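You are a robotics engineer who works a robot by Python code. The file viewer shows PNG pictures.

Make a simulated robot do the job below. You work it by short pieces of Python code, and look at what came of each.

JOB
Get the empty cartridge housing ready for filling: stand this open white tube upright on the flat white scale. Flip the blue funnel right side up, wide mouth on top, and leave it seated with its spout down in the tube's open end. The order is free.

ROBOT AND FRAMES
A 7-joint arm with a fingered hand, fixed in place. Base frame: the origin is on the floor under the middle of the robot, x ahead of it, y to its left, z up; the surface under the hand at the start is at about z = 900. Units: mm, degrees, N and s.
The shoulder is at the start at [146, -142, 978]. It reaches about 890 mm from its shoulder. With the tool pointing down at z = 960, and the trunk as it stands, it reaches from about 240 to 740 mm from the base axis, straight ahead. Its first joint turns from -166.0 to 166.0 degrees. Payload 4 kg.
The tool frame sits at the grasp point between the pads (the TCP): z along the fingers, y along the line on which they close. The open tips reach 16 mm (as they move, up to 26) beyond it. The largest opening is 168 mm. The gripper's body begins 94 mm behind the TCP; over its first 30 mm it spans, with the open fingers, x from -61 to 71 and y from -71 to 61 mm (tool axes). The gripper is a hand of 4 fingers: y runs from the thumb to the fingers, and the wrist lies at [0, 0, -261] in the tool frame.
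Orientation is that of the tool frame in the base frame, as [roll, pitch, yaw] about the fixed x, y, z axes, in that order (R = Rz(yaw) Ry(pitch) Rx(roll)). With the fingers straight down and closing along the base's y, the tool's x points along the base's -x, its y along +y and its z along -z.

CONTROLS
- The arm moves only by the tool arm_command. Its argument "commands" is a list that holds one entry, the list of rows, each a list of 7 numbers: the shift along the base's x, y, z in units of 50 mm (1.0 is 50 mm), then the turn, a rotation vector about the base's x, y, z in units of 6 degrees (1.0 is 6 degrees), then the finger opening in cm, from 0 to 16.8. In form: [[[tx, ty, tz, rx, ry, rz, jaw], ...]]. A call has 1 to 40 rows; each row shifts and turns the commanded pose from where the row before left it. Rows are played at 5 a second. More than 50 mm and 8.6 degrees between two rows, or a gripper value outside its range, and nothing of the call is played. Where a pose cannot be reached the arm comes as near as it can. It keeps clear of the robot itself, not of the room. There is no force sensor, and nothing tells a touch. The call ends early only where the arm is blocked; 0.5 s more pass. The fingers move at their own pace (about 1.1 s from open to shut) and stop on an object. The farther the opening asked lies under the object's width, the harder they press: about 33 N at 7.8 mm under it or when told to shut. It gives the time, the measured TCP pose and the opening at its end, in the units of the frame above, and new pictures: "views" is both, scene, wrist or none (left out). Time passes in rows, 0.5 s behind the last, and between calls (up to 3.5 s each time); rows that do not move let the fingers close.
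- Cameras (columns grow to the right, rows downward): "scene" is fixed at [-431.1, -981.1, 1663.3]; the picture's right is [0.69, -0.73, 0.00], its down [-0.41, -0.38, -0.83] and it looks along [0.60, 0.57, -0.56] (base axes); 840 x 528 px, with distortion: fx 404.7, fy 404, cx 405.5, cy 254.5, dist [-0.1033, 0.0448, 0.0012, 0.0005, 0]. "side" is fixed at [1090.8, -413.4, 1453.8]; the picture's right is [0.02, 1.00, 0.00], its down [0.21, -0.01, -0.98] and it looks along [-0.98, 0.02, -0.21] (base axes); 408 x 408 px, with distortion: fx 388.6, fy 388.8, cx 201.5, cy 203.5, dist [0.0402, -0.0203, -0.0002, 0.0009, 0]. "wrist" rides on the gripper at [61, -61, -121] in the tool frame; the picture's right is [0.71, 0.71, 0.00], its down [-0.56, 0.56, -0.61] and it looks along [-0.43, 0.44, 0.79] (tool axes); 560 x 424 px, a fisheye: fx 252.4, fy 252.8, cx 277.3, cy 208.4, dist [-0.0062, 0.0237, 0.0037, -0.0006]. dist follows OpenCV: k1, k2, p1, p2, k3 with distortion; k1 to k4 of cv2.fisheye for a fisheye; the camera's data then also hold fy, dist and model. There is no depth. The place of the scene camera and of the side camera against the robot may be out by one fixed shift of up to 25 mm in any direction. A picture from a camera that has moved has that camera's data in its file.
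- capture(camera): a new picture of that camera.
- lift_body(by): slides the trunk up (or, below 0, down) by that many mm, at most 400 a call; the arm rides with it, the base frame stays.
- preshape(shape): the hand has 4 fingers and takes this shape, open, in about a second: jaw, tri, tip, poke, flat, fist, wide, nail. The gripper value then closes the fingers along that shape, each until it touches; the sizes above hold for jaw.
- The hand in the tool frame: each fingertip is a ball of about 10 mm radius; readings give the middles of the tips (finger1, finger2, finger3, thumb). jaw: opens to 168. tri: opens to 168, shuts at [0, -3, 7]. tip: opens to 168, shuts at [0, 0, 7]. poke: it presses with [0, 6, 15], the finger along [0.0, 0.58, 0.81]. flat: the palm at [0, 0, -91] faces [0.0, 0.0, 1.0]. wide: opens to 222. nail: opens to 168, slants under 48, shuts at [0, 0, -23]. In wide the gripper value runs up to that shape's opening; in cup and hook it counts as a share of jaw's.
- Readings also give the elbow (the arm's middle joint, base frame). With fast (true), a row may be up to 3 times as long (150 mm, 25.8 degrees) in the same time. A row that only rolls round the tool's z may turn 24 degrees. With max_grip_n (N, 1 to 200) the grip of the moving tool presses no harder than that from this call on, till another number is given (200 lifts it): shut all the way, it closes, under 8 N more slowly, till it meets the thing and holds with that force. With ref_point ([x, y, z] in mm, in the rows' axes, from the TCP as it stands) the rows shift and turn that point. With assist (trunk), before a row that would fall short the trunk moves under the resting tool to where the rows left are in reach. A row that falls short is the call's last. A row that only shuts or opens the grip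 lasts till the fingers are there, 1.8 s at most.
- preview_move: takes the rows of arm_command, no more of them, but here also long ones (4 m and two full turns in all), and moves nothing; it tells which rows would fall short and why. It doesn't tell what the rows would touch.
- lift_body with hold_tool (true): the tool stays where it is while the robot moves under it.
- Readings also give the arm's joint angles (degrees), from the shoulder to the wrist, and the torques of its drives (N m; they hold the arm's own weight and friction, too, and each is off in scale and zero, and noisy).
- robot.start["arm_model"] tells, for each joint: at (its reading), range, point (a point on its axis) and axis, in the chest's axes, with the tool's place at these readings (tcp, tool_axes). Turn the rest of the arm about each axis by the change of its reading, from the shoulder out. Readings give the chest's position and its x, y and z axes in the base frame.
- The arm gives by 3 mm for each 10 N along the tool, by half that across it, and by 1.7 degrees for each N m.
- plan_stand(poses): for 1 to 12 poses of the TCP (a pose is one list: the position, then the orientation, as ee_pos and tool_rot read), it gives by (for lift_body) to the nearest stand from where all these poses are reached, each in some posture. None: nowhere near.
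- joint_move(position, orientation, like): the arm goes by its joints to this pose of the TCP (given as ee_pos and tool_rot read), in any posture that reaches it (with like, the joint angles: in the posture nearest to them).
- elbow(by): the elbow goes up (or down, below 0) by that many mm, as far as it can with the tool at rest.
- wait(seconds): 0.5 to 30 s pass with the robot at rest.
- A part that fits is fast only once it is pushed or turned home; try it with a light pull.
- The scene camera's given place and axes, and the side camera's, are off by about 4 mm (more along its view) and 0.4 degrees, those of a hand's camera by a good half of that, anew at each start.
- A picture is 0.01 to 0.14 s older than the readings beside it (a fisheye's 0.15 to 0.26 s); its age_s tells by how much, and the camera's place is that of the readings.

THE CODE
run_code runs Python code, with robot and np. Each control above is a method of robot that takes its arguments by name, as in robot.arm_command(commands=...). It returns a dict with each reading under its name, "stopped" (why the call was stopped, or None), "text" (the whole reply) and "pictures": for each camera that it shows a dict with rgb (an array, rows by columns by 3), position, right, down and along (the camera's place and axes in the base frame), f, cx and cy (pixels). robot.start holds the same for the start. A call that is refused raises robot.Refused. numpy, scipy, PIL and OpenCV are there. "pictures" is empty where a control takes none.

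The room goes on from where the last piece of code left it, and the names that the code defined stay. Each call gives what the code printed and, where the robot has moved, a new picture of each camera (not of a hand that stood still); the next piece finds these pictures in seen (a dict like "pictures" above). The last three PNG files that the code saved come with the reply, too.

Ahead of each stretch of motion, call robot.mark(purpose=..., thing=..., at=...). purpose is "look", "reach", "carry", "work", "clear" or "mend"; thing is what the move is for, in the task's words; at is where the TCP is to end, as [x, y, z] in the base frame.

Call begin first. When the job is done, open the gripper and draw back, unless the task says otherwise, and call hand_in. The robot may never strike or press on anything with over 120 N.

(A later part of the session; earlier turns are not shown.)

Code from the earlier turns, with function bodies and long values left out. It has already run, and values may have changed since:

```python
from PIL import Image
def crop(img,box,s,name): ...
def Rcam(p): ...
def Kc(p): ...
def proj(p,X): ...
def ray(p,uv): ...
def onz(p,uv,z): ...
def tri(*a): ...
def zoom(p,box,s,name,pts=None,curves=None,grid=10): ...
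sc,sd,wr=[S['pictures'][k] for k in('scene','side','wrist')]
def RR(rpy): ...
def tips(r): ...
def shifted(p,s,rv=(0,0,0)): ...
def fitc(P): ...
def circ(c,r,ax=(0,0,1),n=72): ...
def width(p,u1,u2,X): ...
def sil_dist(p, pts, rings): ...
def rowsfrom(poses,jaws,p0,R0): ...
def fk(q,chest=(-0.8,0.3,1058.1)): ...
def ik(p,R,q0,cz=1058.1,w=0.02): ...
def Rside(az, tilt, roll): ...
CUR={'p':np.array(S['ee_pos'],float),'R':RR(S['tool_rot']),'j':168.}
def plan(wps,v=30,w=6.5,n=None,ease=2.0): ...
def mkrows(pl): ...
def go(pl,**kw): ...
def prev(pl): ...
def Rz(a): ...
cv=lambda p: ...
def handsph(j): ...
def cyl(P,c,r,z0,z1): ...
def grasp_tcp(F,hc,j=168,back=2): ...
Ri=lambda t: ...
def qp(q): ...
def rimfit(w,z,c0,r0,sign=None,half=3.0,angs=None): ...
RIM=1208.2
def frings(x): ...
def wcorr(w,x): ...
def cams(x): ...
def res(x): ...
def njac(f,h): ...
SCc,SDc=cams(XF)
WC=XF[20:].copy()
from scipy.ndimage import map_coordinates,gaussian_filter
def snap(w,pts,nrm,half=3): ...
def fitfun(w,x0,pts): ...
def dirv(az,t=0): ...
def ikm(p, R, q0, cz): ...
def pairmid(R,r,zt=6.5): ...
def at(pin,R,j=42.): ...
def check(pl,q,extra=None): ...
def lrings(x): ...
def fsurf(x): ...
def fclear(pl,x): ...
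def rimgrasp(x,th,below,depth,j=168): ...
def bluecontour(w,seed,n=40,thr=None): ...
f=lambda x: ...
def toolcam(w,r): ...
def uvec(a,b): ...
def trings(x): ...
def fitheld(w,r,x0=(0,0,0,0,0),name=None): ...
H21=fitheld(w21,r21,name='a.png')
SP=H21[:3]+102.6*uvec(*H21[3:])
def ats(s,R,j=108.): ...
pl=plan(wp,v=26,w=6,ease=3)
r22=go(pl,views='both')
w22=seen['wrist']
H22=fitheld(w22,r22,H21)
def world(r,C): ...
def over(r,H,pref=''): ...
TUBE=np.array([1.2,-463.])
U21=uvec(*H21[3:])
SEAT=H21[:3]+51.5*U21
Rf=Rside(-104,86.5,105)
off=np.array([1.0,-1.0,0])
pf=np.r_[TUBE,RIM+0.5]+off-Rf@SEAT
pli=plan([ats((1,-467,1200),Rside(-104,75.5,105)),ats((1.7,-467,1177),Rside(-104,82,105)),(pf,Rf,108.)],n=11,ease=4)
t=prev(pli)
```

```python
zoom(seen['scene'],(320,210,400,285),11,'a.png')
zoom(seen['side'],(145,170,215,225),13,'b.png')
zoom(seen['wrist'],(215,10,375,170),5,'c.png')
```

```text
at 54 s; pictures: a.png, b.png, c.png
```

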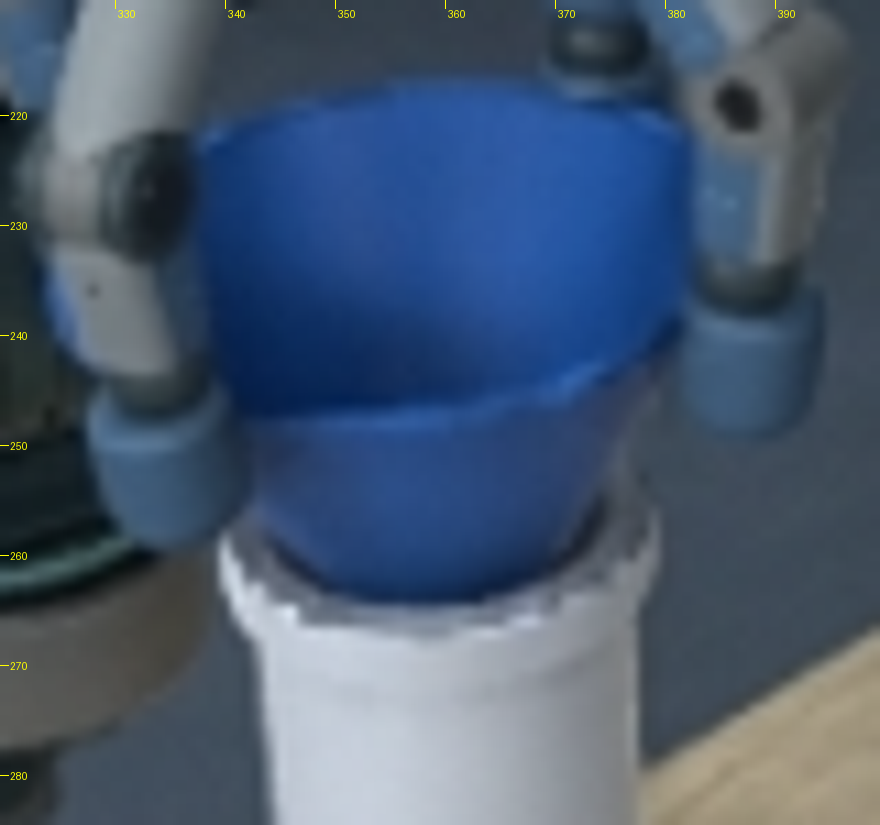

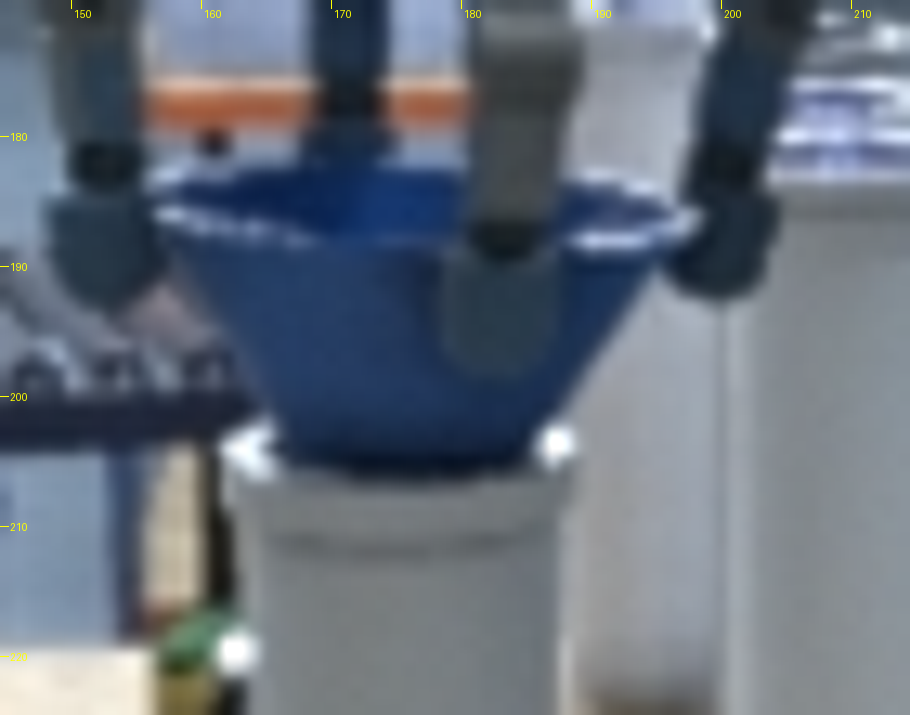

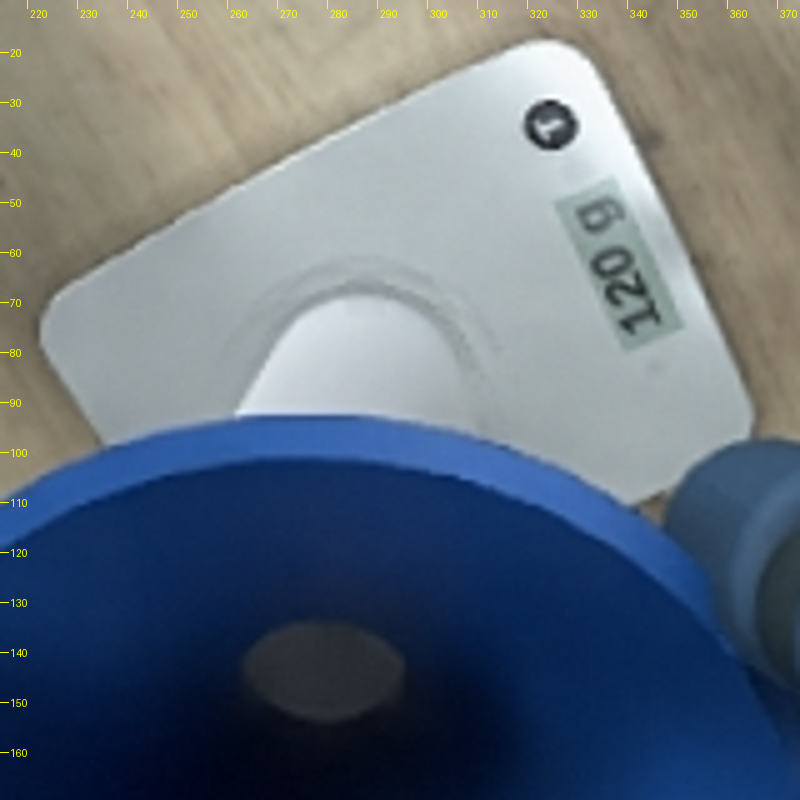

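```python
Rf2=Rside(-104,88,105)
pf2=np.r_[TUBE,RIM-3.5]+off-Rf2@SEAT
pl=plan([(pf2,Rf2,108.)],n=3)
t=prev(pl)
if 'every row is in reach' in t:
    r24=go(pl,views='both')
    zoom(r24['pictures']['wrist'],(215,10,375,170),4,'c.png')
```

```text
3 rows: every row is in reach
fingertips at the last pose, as now bent (base frame): [[-16.0, -399.0, 1242.0], [62.0, -444.0, 1243.0], [20.0, -525.0, 1246.0], [-64.0, -480.0, 1246.0]]
time: 54.8
ee_pos: [2.0, -460.7, 1251.9]
tool_rot: [-178.9, 2.1, 106.0]
gripper_width: 117.0
shape: jaw
fingertips: [[65.7, -0.1, 6.9], [-0.5, 62.4, 6.8], [-65.8, 0.0, 8.9], [0.2, -68.1, 7.0]]
joint angles: [76.6, 31.2, 4.7, 61.2, 0.8, 111.8, -124.5]
joint torques: [0.09, -0.05, -9.51, -5.91, -0.15, -0.01, 0.07]
elbow: [81.3, -214.2, 1359.9]
joints allow a turn about the tool's z of: [300.0, -60.0]
trunk travel left (down, up): [-589.0, 1.0]
chest position: [1.0, 0.1, 1104.0]
chest axes: [[1.0, 0.0, 0.0001], [0.0, 1.0, 0.0002], [-0.0001, -0.0002, 1.0]]
err pos [-0.5  1.6  0.5] rot [-0.4 -0.  -0. ]
at 55 s; pictures: scene, wrist, side, c.png
```

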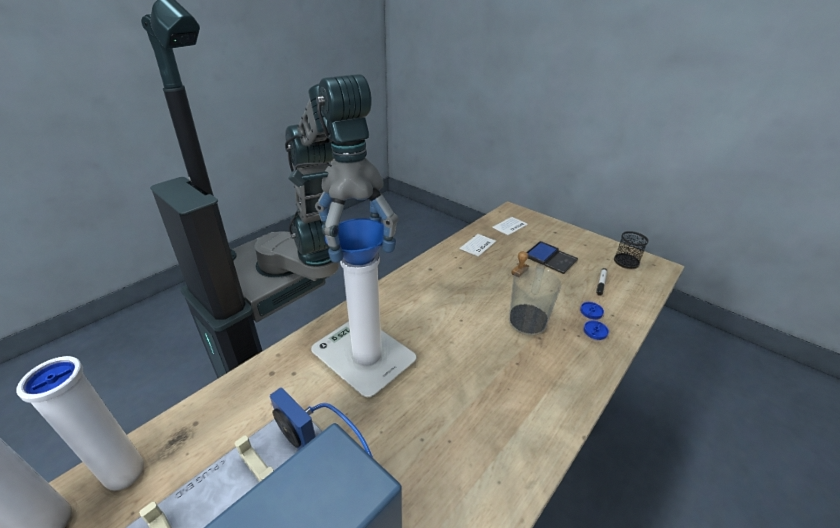

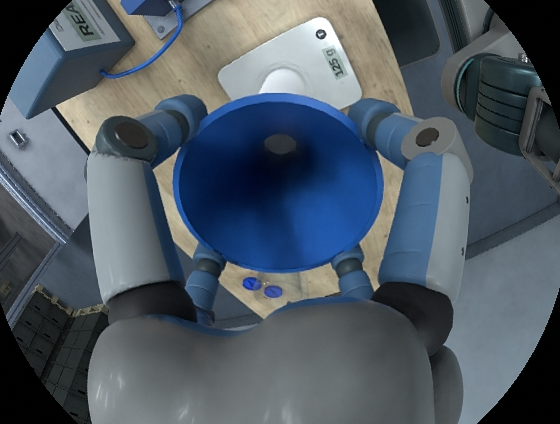

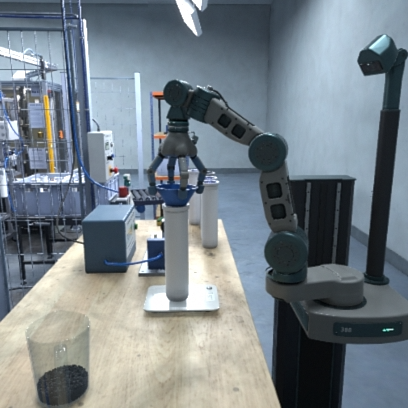

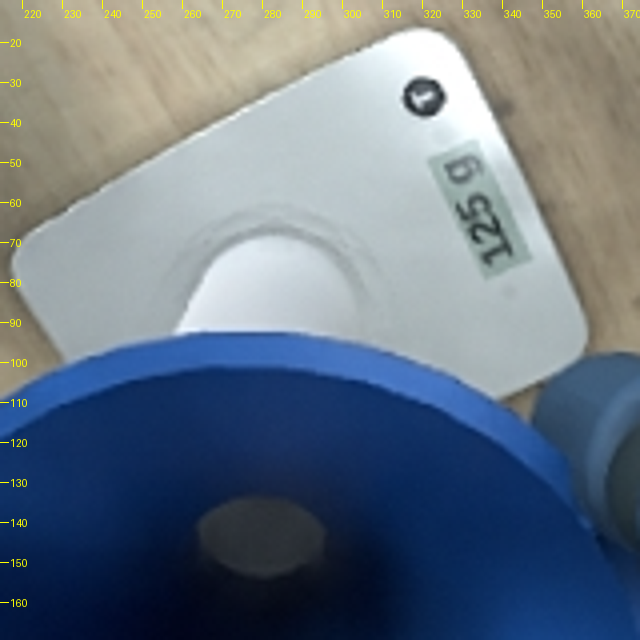

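```python
p=CUR['p']-[0,0,1.5];R=CUR['R']
robot.mark(purpose='clear',thing='blue funnel',at=[110,-400,1315])
r25=go(([(p,R),(p,R),(p,R),(p,R)],[108.,126.,142.,168.]),views='both')
```

```text
time: 56.9
ee_pos: [0.2, -461.1, 1251.6]
tool_rot: [-178.9, 2.1, 106.0]
gripper_width: 167.7
shape: jaw
fingertips: [[93.2, -0.2, 6.0], [0.4, 93.8, 6.0], [-93.3, -0.1, 7.4], [-0.4, -93.8, 6.6]]
joint angles: [76.7, 31.3, 4.6, 61.5, 0.8, 111.5, -124.7]
joint torques: [-0.04, -0.01, -9.13, -5.92, -0.08, 0.06, 0.02]
elbow: [80.7, -216.0, 1363.4]
joints allow a turn about the tool's z of: [300.0, -60.0]
trunk travel left (down, up): [-589.0, 1.0]
chest position: [1.1, 0.2, 1104.0]
chest axes: [[1.0, 0.0, 0.0], [0.0, 1.0, 0.0001], [0.0, -0.0001, 1.0]]
err pos [-2.3  1.2  1.7] rot [-0.4 -0.  -0. ]
at 57 s; pictures: scene, wrist, side
```

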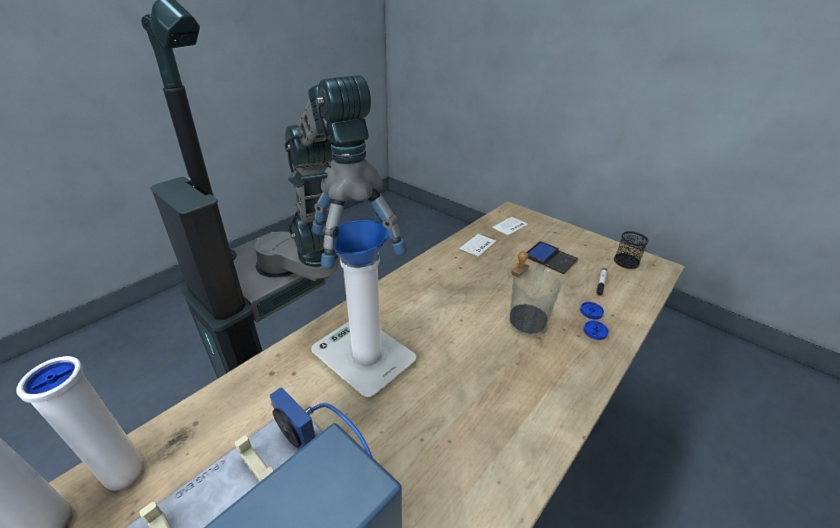

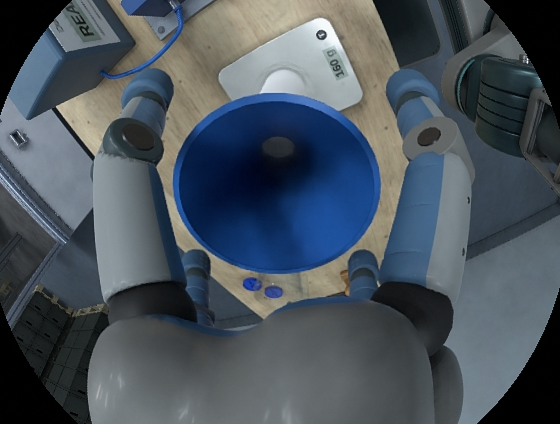

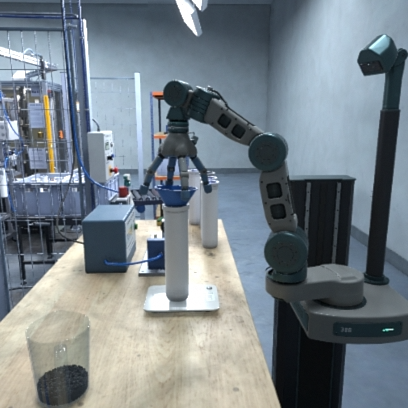

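```python
XS=[0.5,-462.,1256.5,0,90]
pl=plan([((1,-460.5,1272),Rside(-104,82,105),168),((1,-458,1305),Rside(-104,73,105),168),((25,-450,1335),Rside(-102,65,105),168),((130,-430,1340),Rside(-92,63,105),168)],v=24,w=5,ease=2.5)
check(pl,r25['joint angles']);cl=fclear(pl,XS);print(cl);t=prev(pl)
if 'every row is in reach' in t and min(cl)>=8:
    robot.mark(purpose='clear',thing='blue funnel',at=[130,-430,1340])
    r26=go(pl,views='both')
```

```text
0 [   2. -462. 1254.] [  77.   31.    5.   61.    1.  112. -124.] 0.0 tube (52, 200) jug (364, 467) table 331 
1 [   1. -461. 1264.] [  77.   31.    3.   61.    1.  111. -125.] 0.0 tube (57, 205) jug (370, 467) table 338 
2 [   1. -460. 1281.] [  77.   32.   -0.   61.    2.  109. -126.] 0.0 tube (64, 208) jug (377, 467) table 348 
3 [   1. -459. 1299.] [  77.   31.   -3.   61.    4.  107. -127.] 0.0 tube (71, 208) jug (385, 467) table 359 
4 [   6. -456. 1319.] [  77.   31.   -6.   61.    5.  106. -129.] 0.0 tube (81, 208) jug (394, 467) table 373 
5 [  24. -450. 1335.] [  74.   31.  -10.   63.    6.  103. -128.] 0.0 tube (90, 211) jug (394, 465) table 383 
6 [  41. -446. 1337.] [  73.   30.  -12.   64.    6.  103. -128.] 0.0 tube (92, 214) jug (390, 464) table 385 
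7 [  62. -441. 1338.] [  70.   30.  -13.   65.    5.  103. -127.] 0.0 tube (96, 219) jug (385, 463) table 386 
8 [  84. -437. 1339.] [  67.   30.  -14.   66.    4.  102. -126.] 0.0 tube (102, 225) jug (380, 463) table 386 
9 [ 108. -433. 1340.] [  64.   31.  -15.   66.    3.  102. -123.] 0.0 tube (109, 232) jug (374, 462) table 386 
10 [ 125. -431. 1340.] [  61.   32.  -15.   67.    1.  102. -122.] 0.0 tube (116, 238) jug (370, 463) table 386 
11 [ 130. -430. 1340.] [  60.   32.  -15.   67.    1.  101. -121.] 0.0 tube (118, 240) jug (369, 463) table 386 
[12, 15, 18, 21, 28, 36, 38, 43, 49, 59, 67, 70]
12 rows: every row is in reach
fingertips at the last pose, as now bent (base frame): [[85.0, -357.0, 1298.0], [212.0, -392.0, 1314.0], [173.0, -505.0, 1371.0], [46.0, -471.0, 1356.0]]
time: 59.8
ee_pos: [127.8, -427.4, 1341.4]
tool_rot: [-165.4, 23.2, 121.1]
gripper_width: 167.6
shape: jaw
fingertips: [[93.7, -0.1, 6.8], [0.4, 93.8, 6.0], [-93.3, -0.1, 7.4], [-0.4, -93.8, 6.6]]
joint angles: [61.2, 31.2, -16.1, 67.3, 0.1, 101.6, -120.5]
joint torques: [0.38, -0.45, -4.03, -5.69, -0.13, -0.54, -0.03]
elbow: [138.5, -106.3, 1364.0]
joints allow a turn about the tool's z of: [320.0, -110.0]
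trunk travel left (down, up): [-589.0, 1.0]
chest position: [0.9, 0.0, 1104.0]
chest axes: [[1.0, 0.0, 0.0002], [0.0, 1.0, 0.0002], [-0.0002, -0.0002, 1.0]]
err pos [-2.2  2.6  1.4] rot [-0.2  0.2  0. ]
at 60 s; pictures: scene, wrist, side
```

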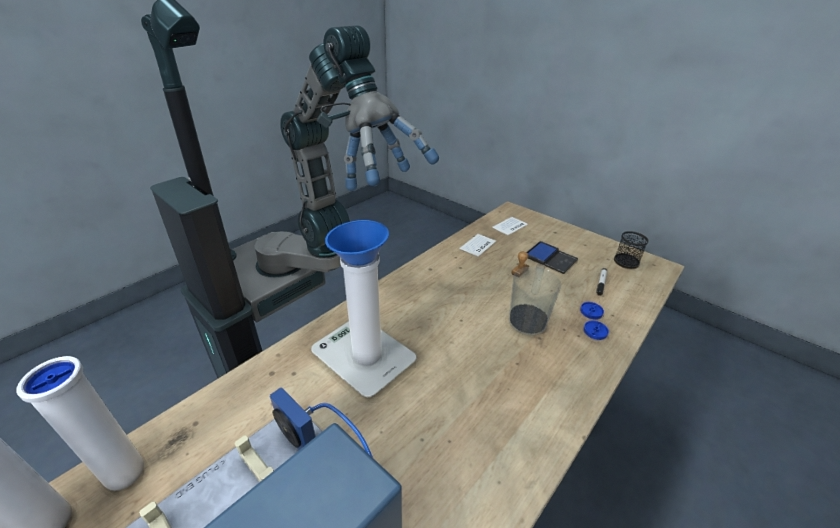

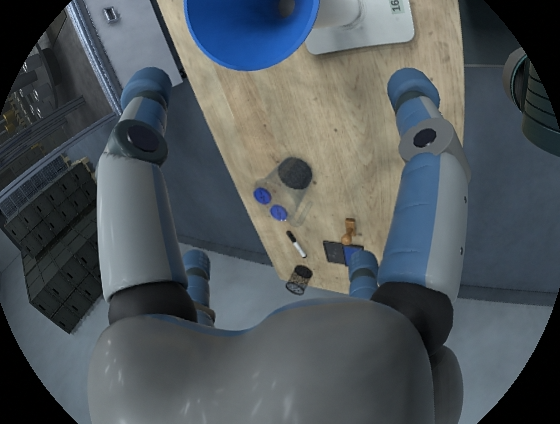

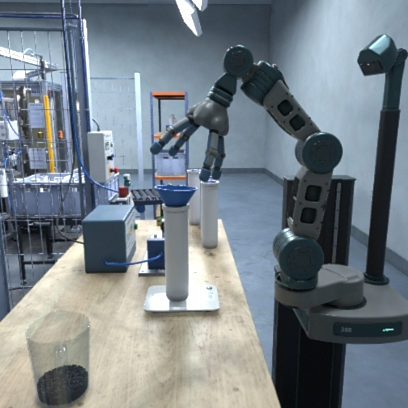

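```python
a=sc['rgb'].astype(float);b=seen['scene']['rgb'].astype(float)
d=gaussian_filter(np.abs(a/a.mean()-b/b.mean()).mean(2),1)
Image.fromarray(np.clip(d*700,0,255).astype(np.uint8)).save('a.png')
zoom(seen['scene'],(295,205,430,405),5,'b.png',grid=20)
zoom(seen['side'],(135,170,230,325),6,'c.png',grid=20)
```

```text
at 60 s; pictures: a.png, b.png, c.png
```

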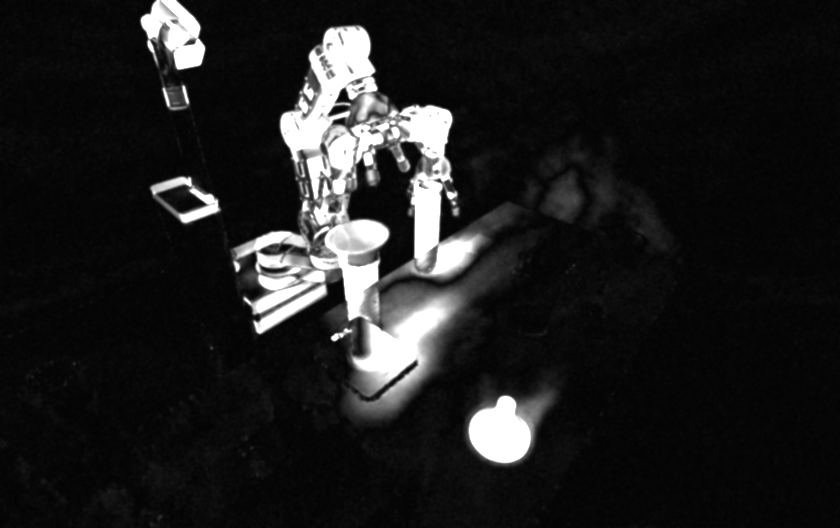

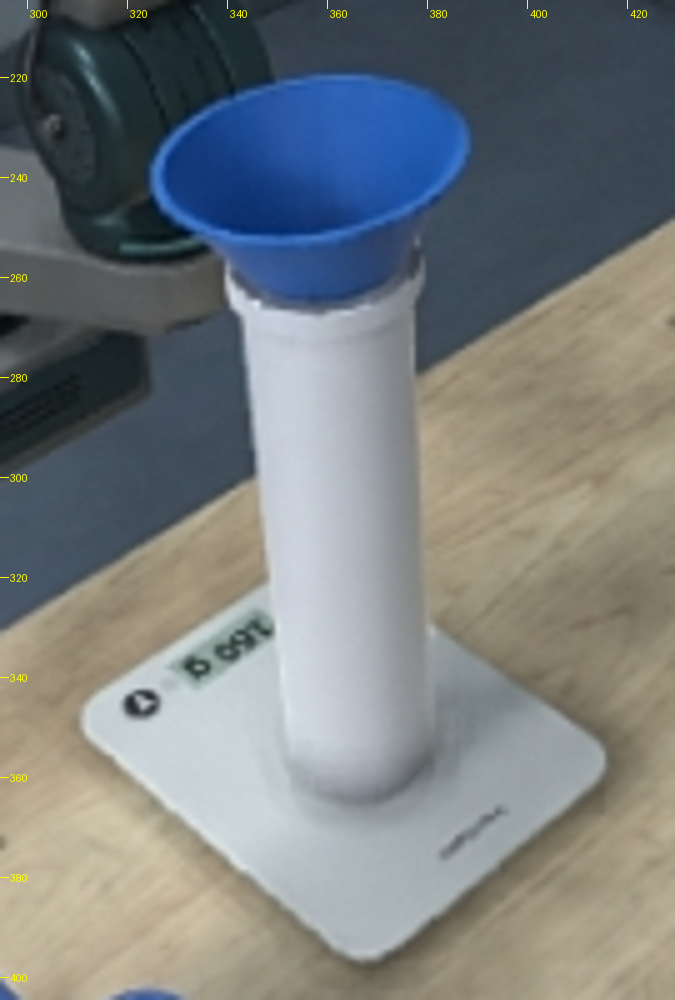

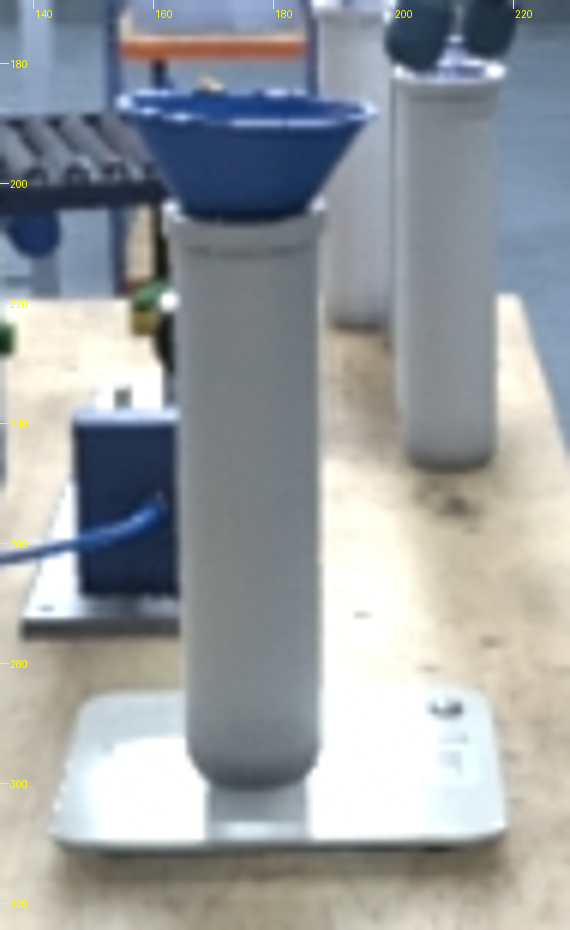

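Request:
hand_in()

```text
Handed in.
```

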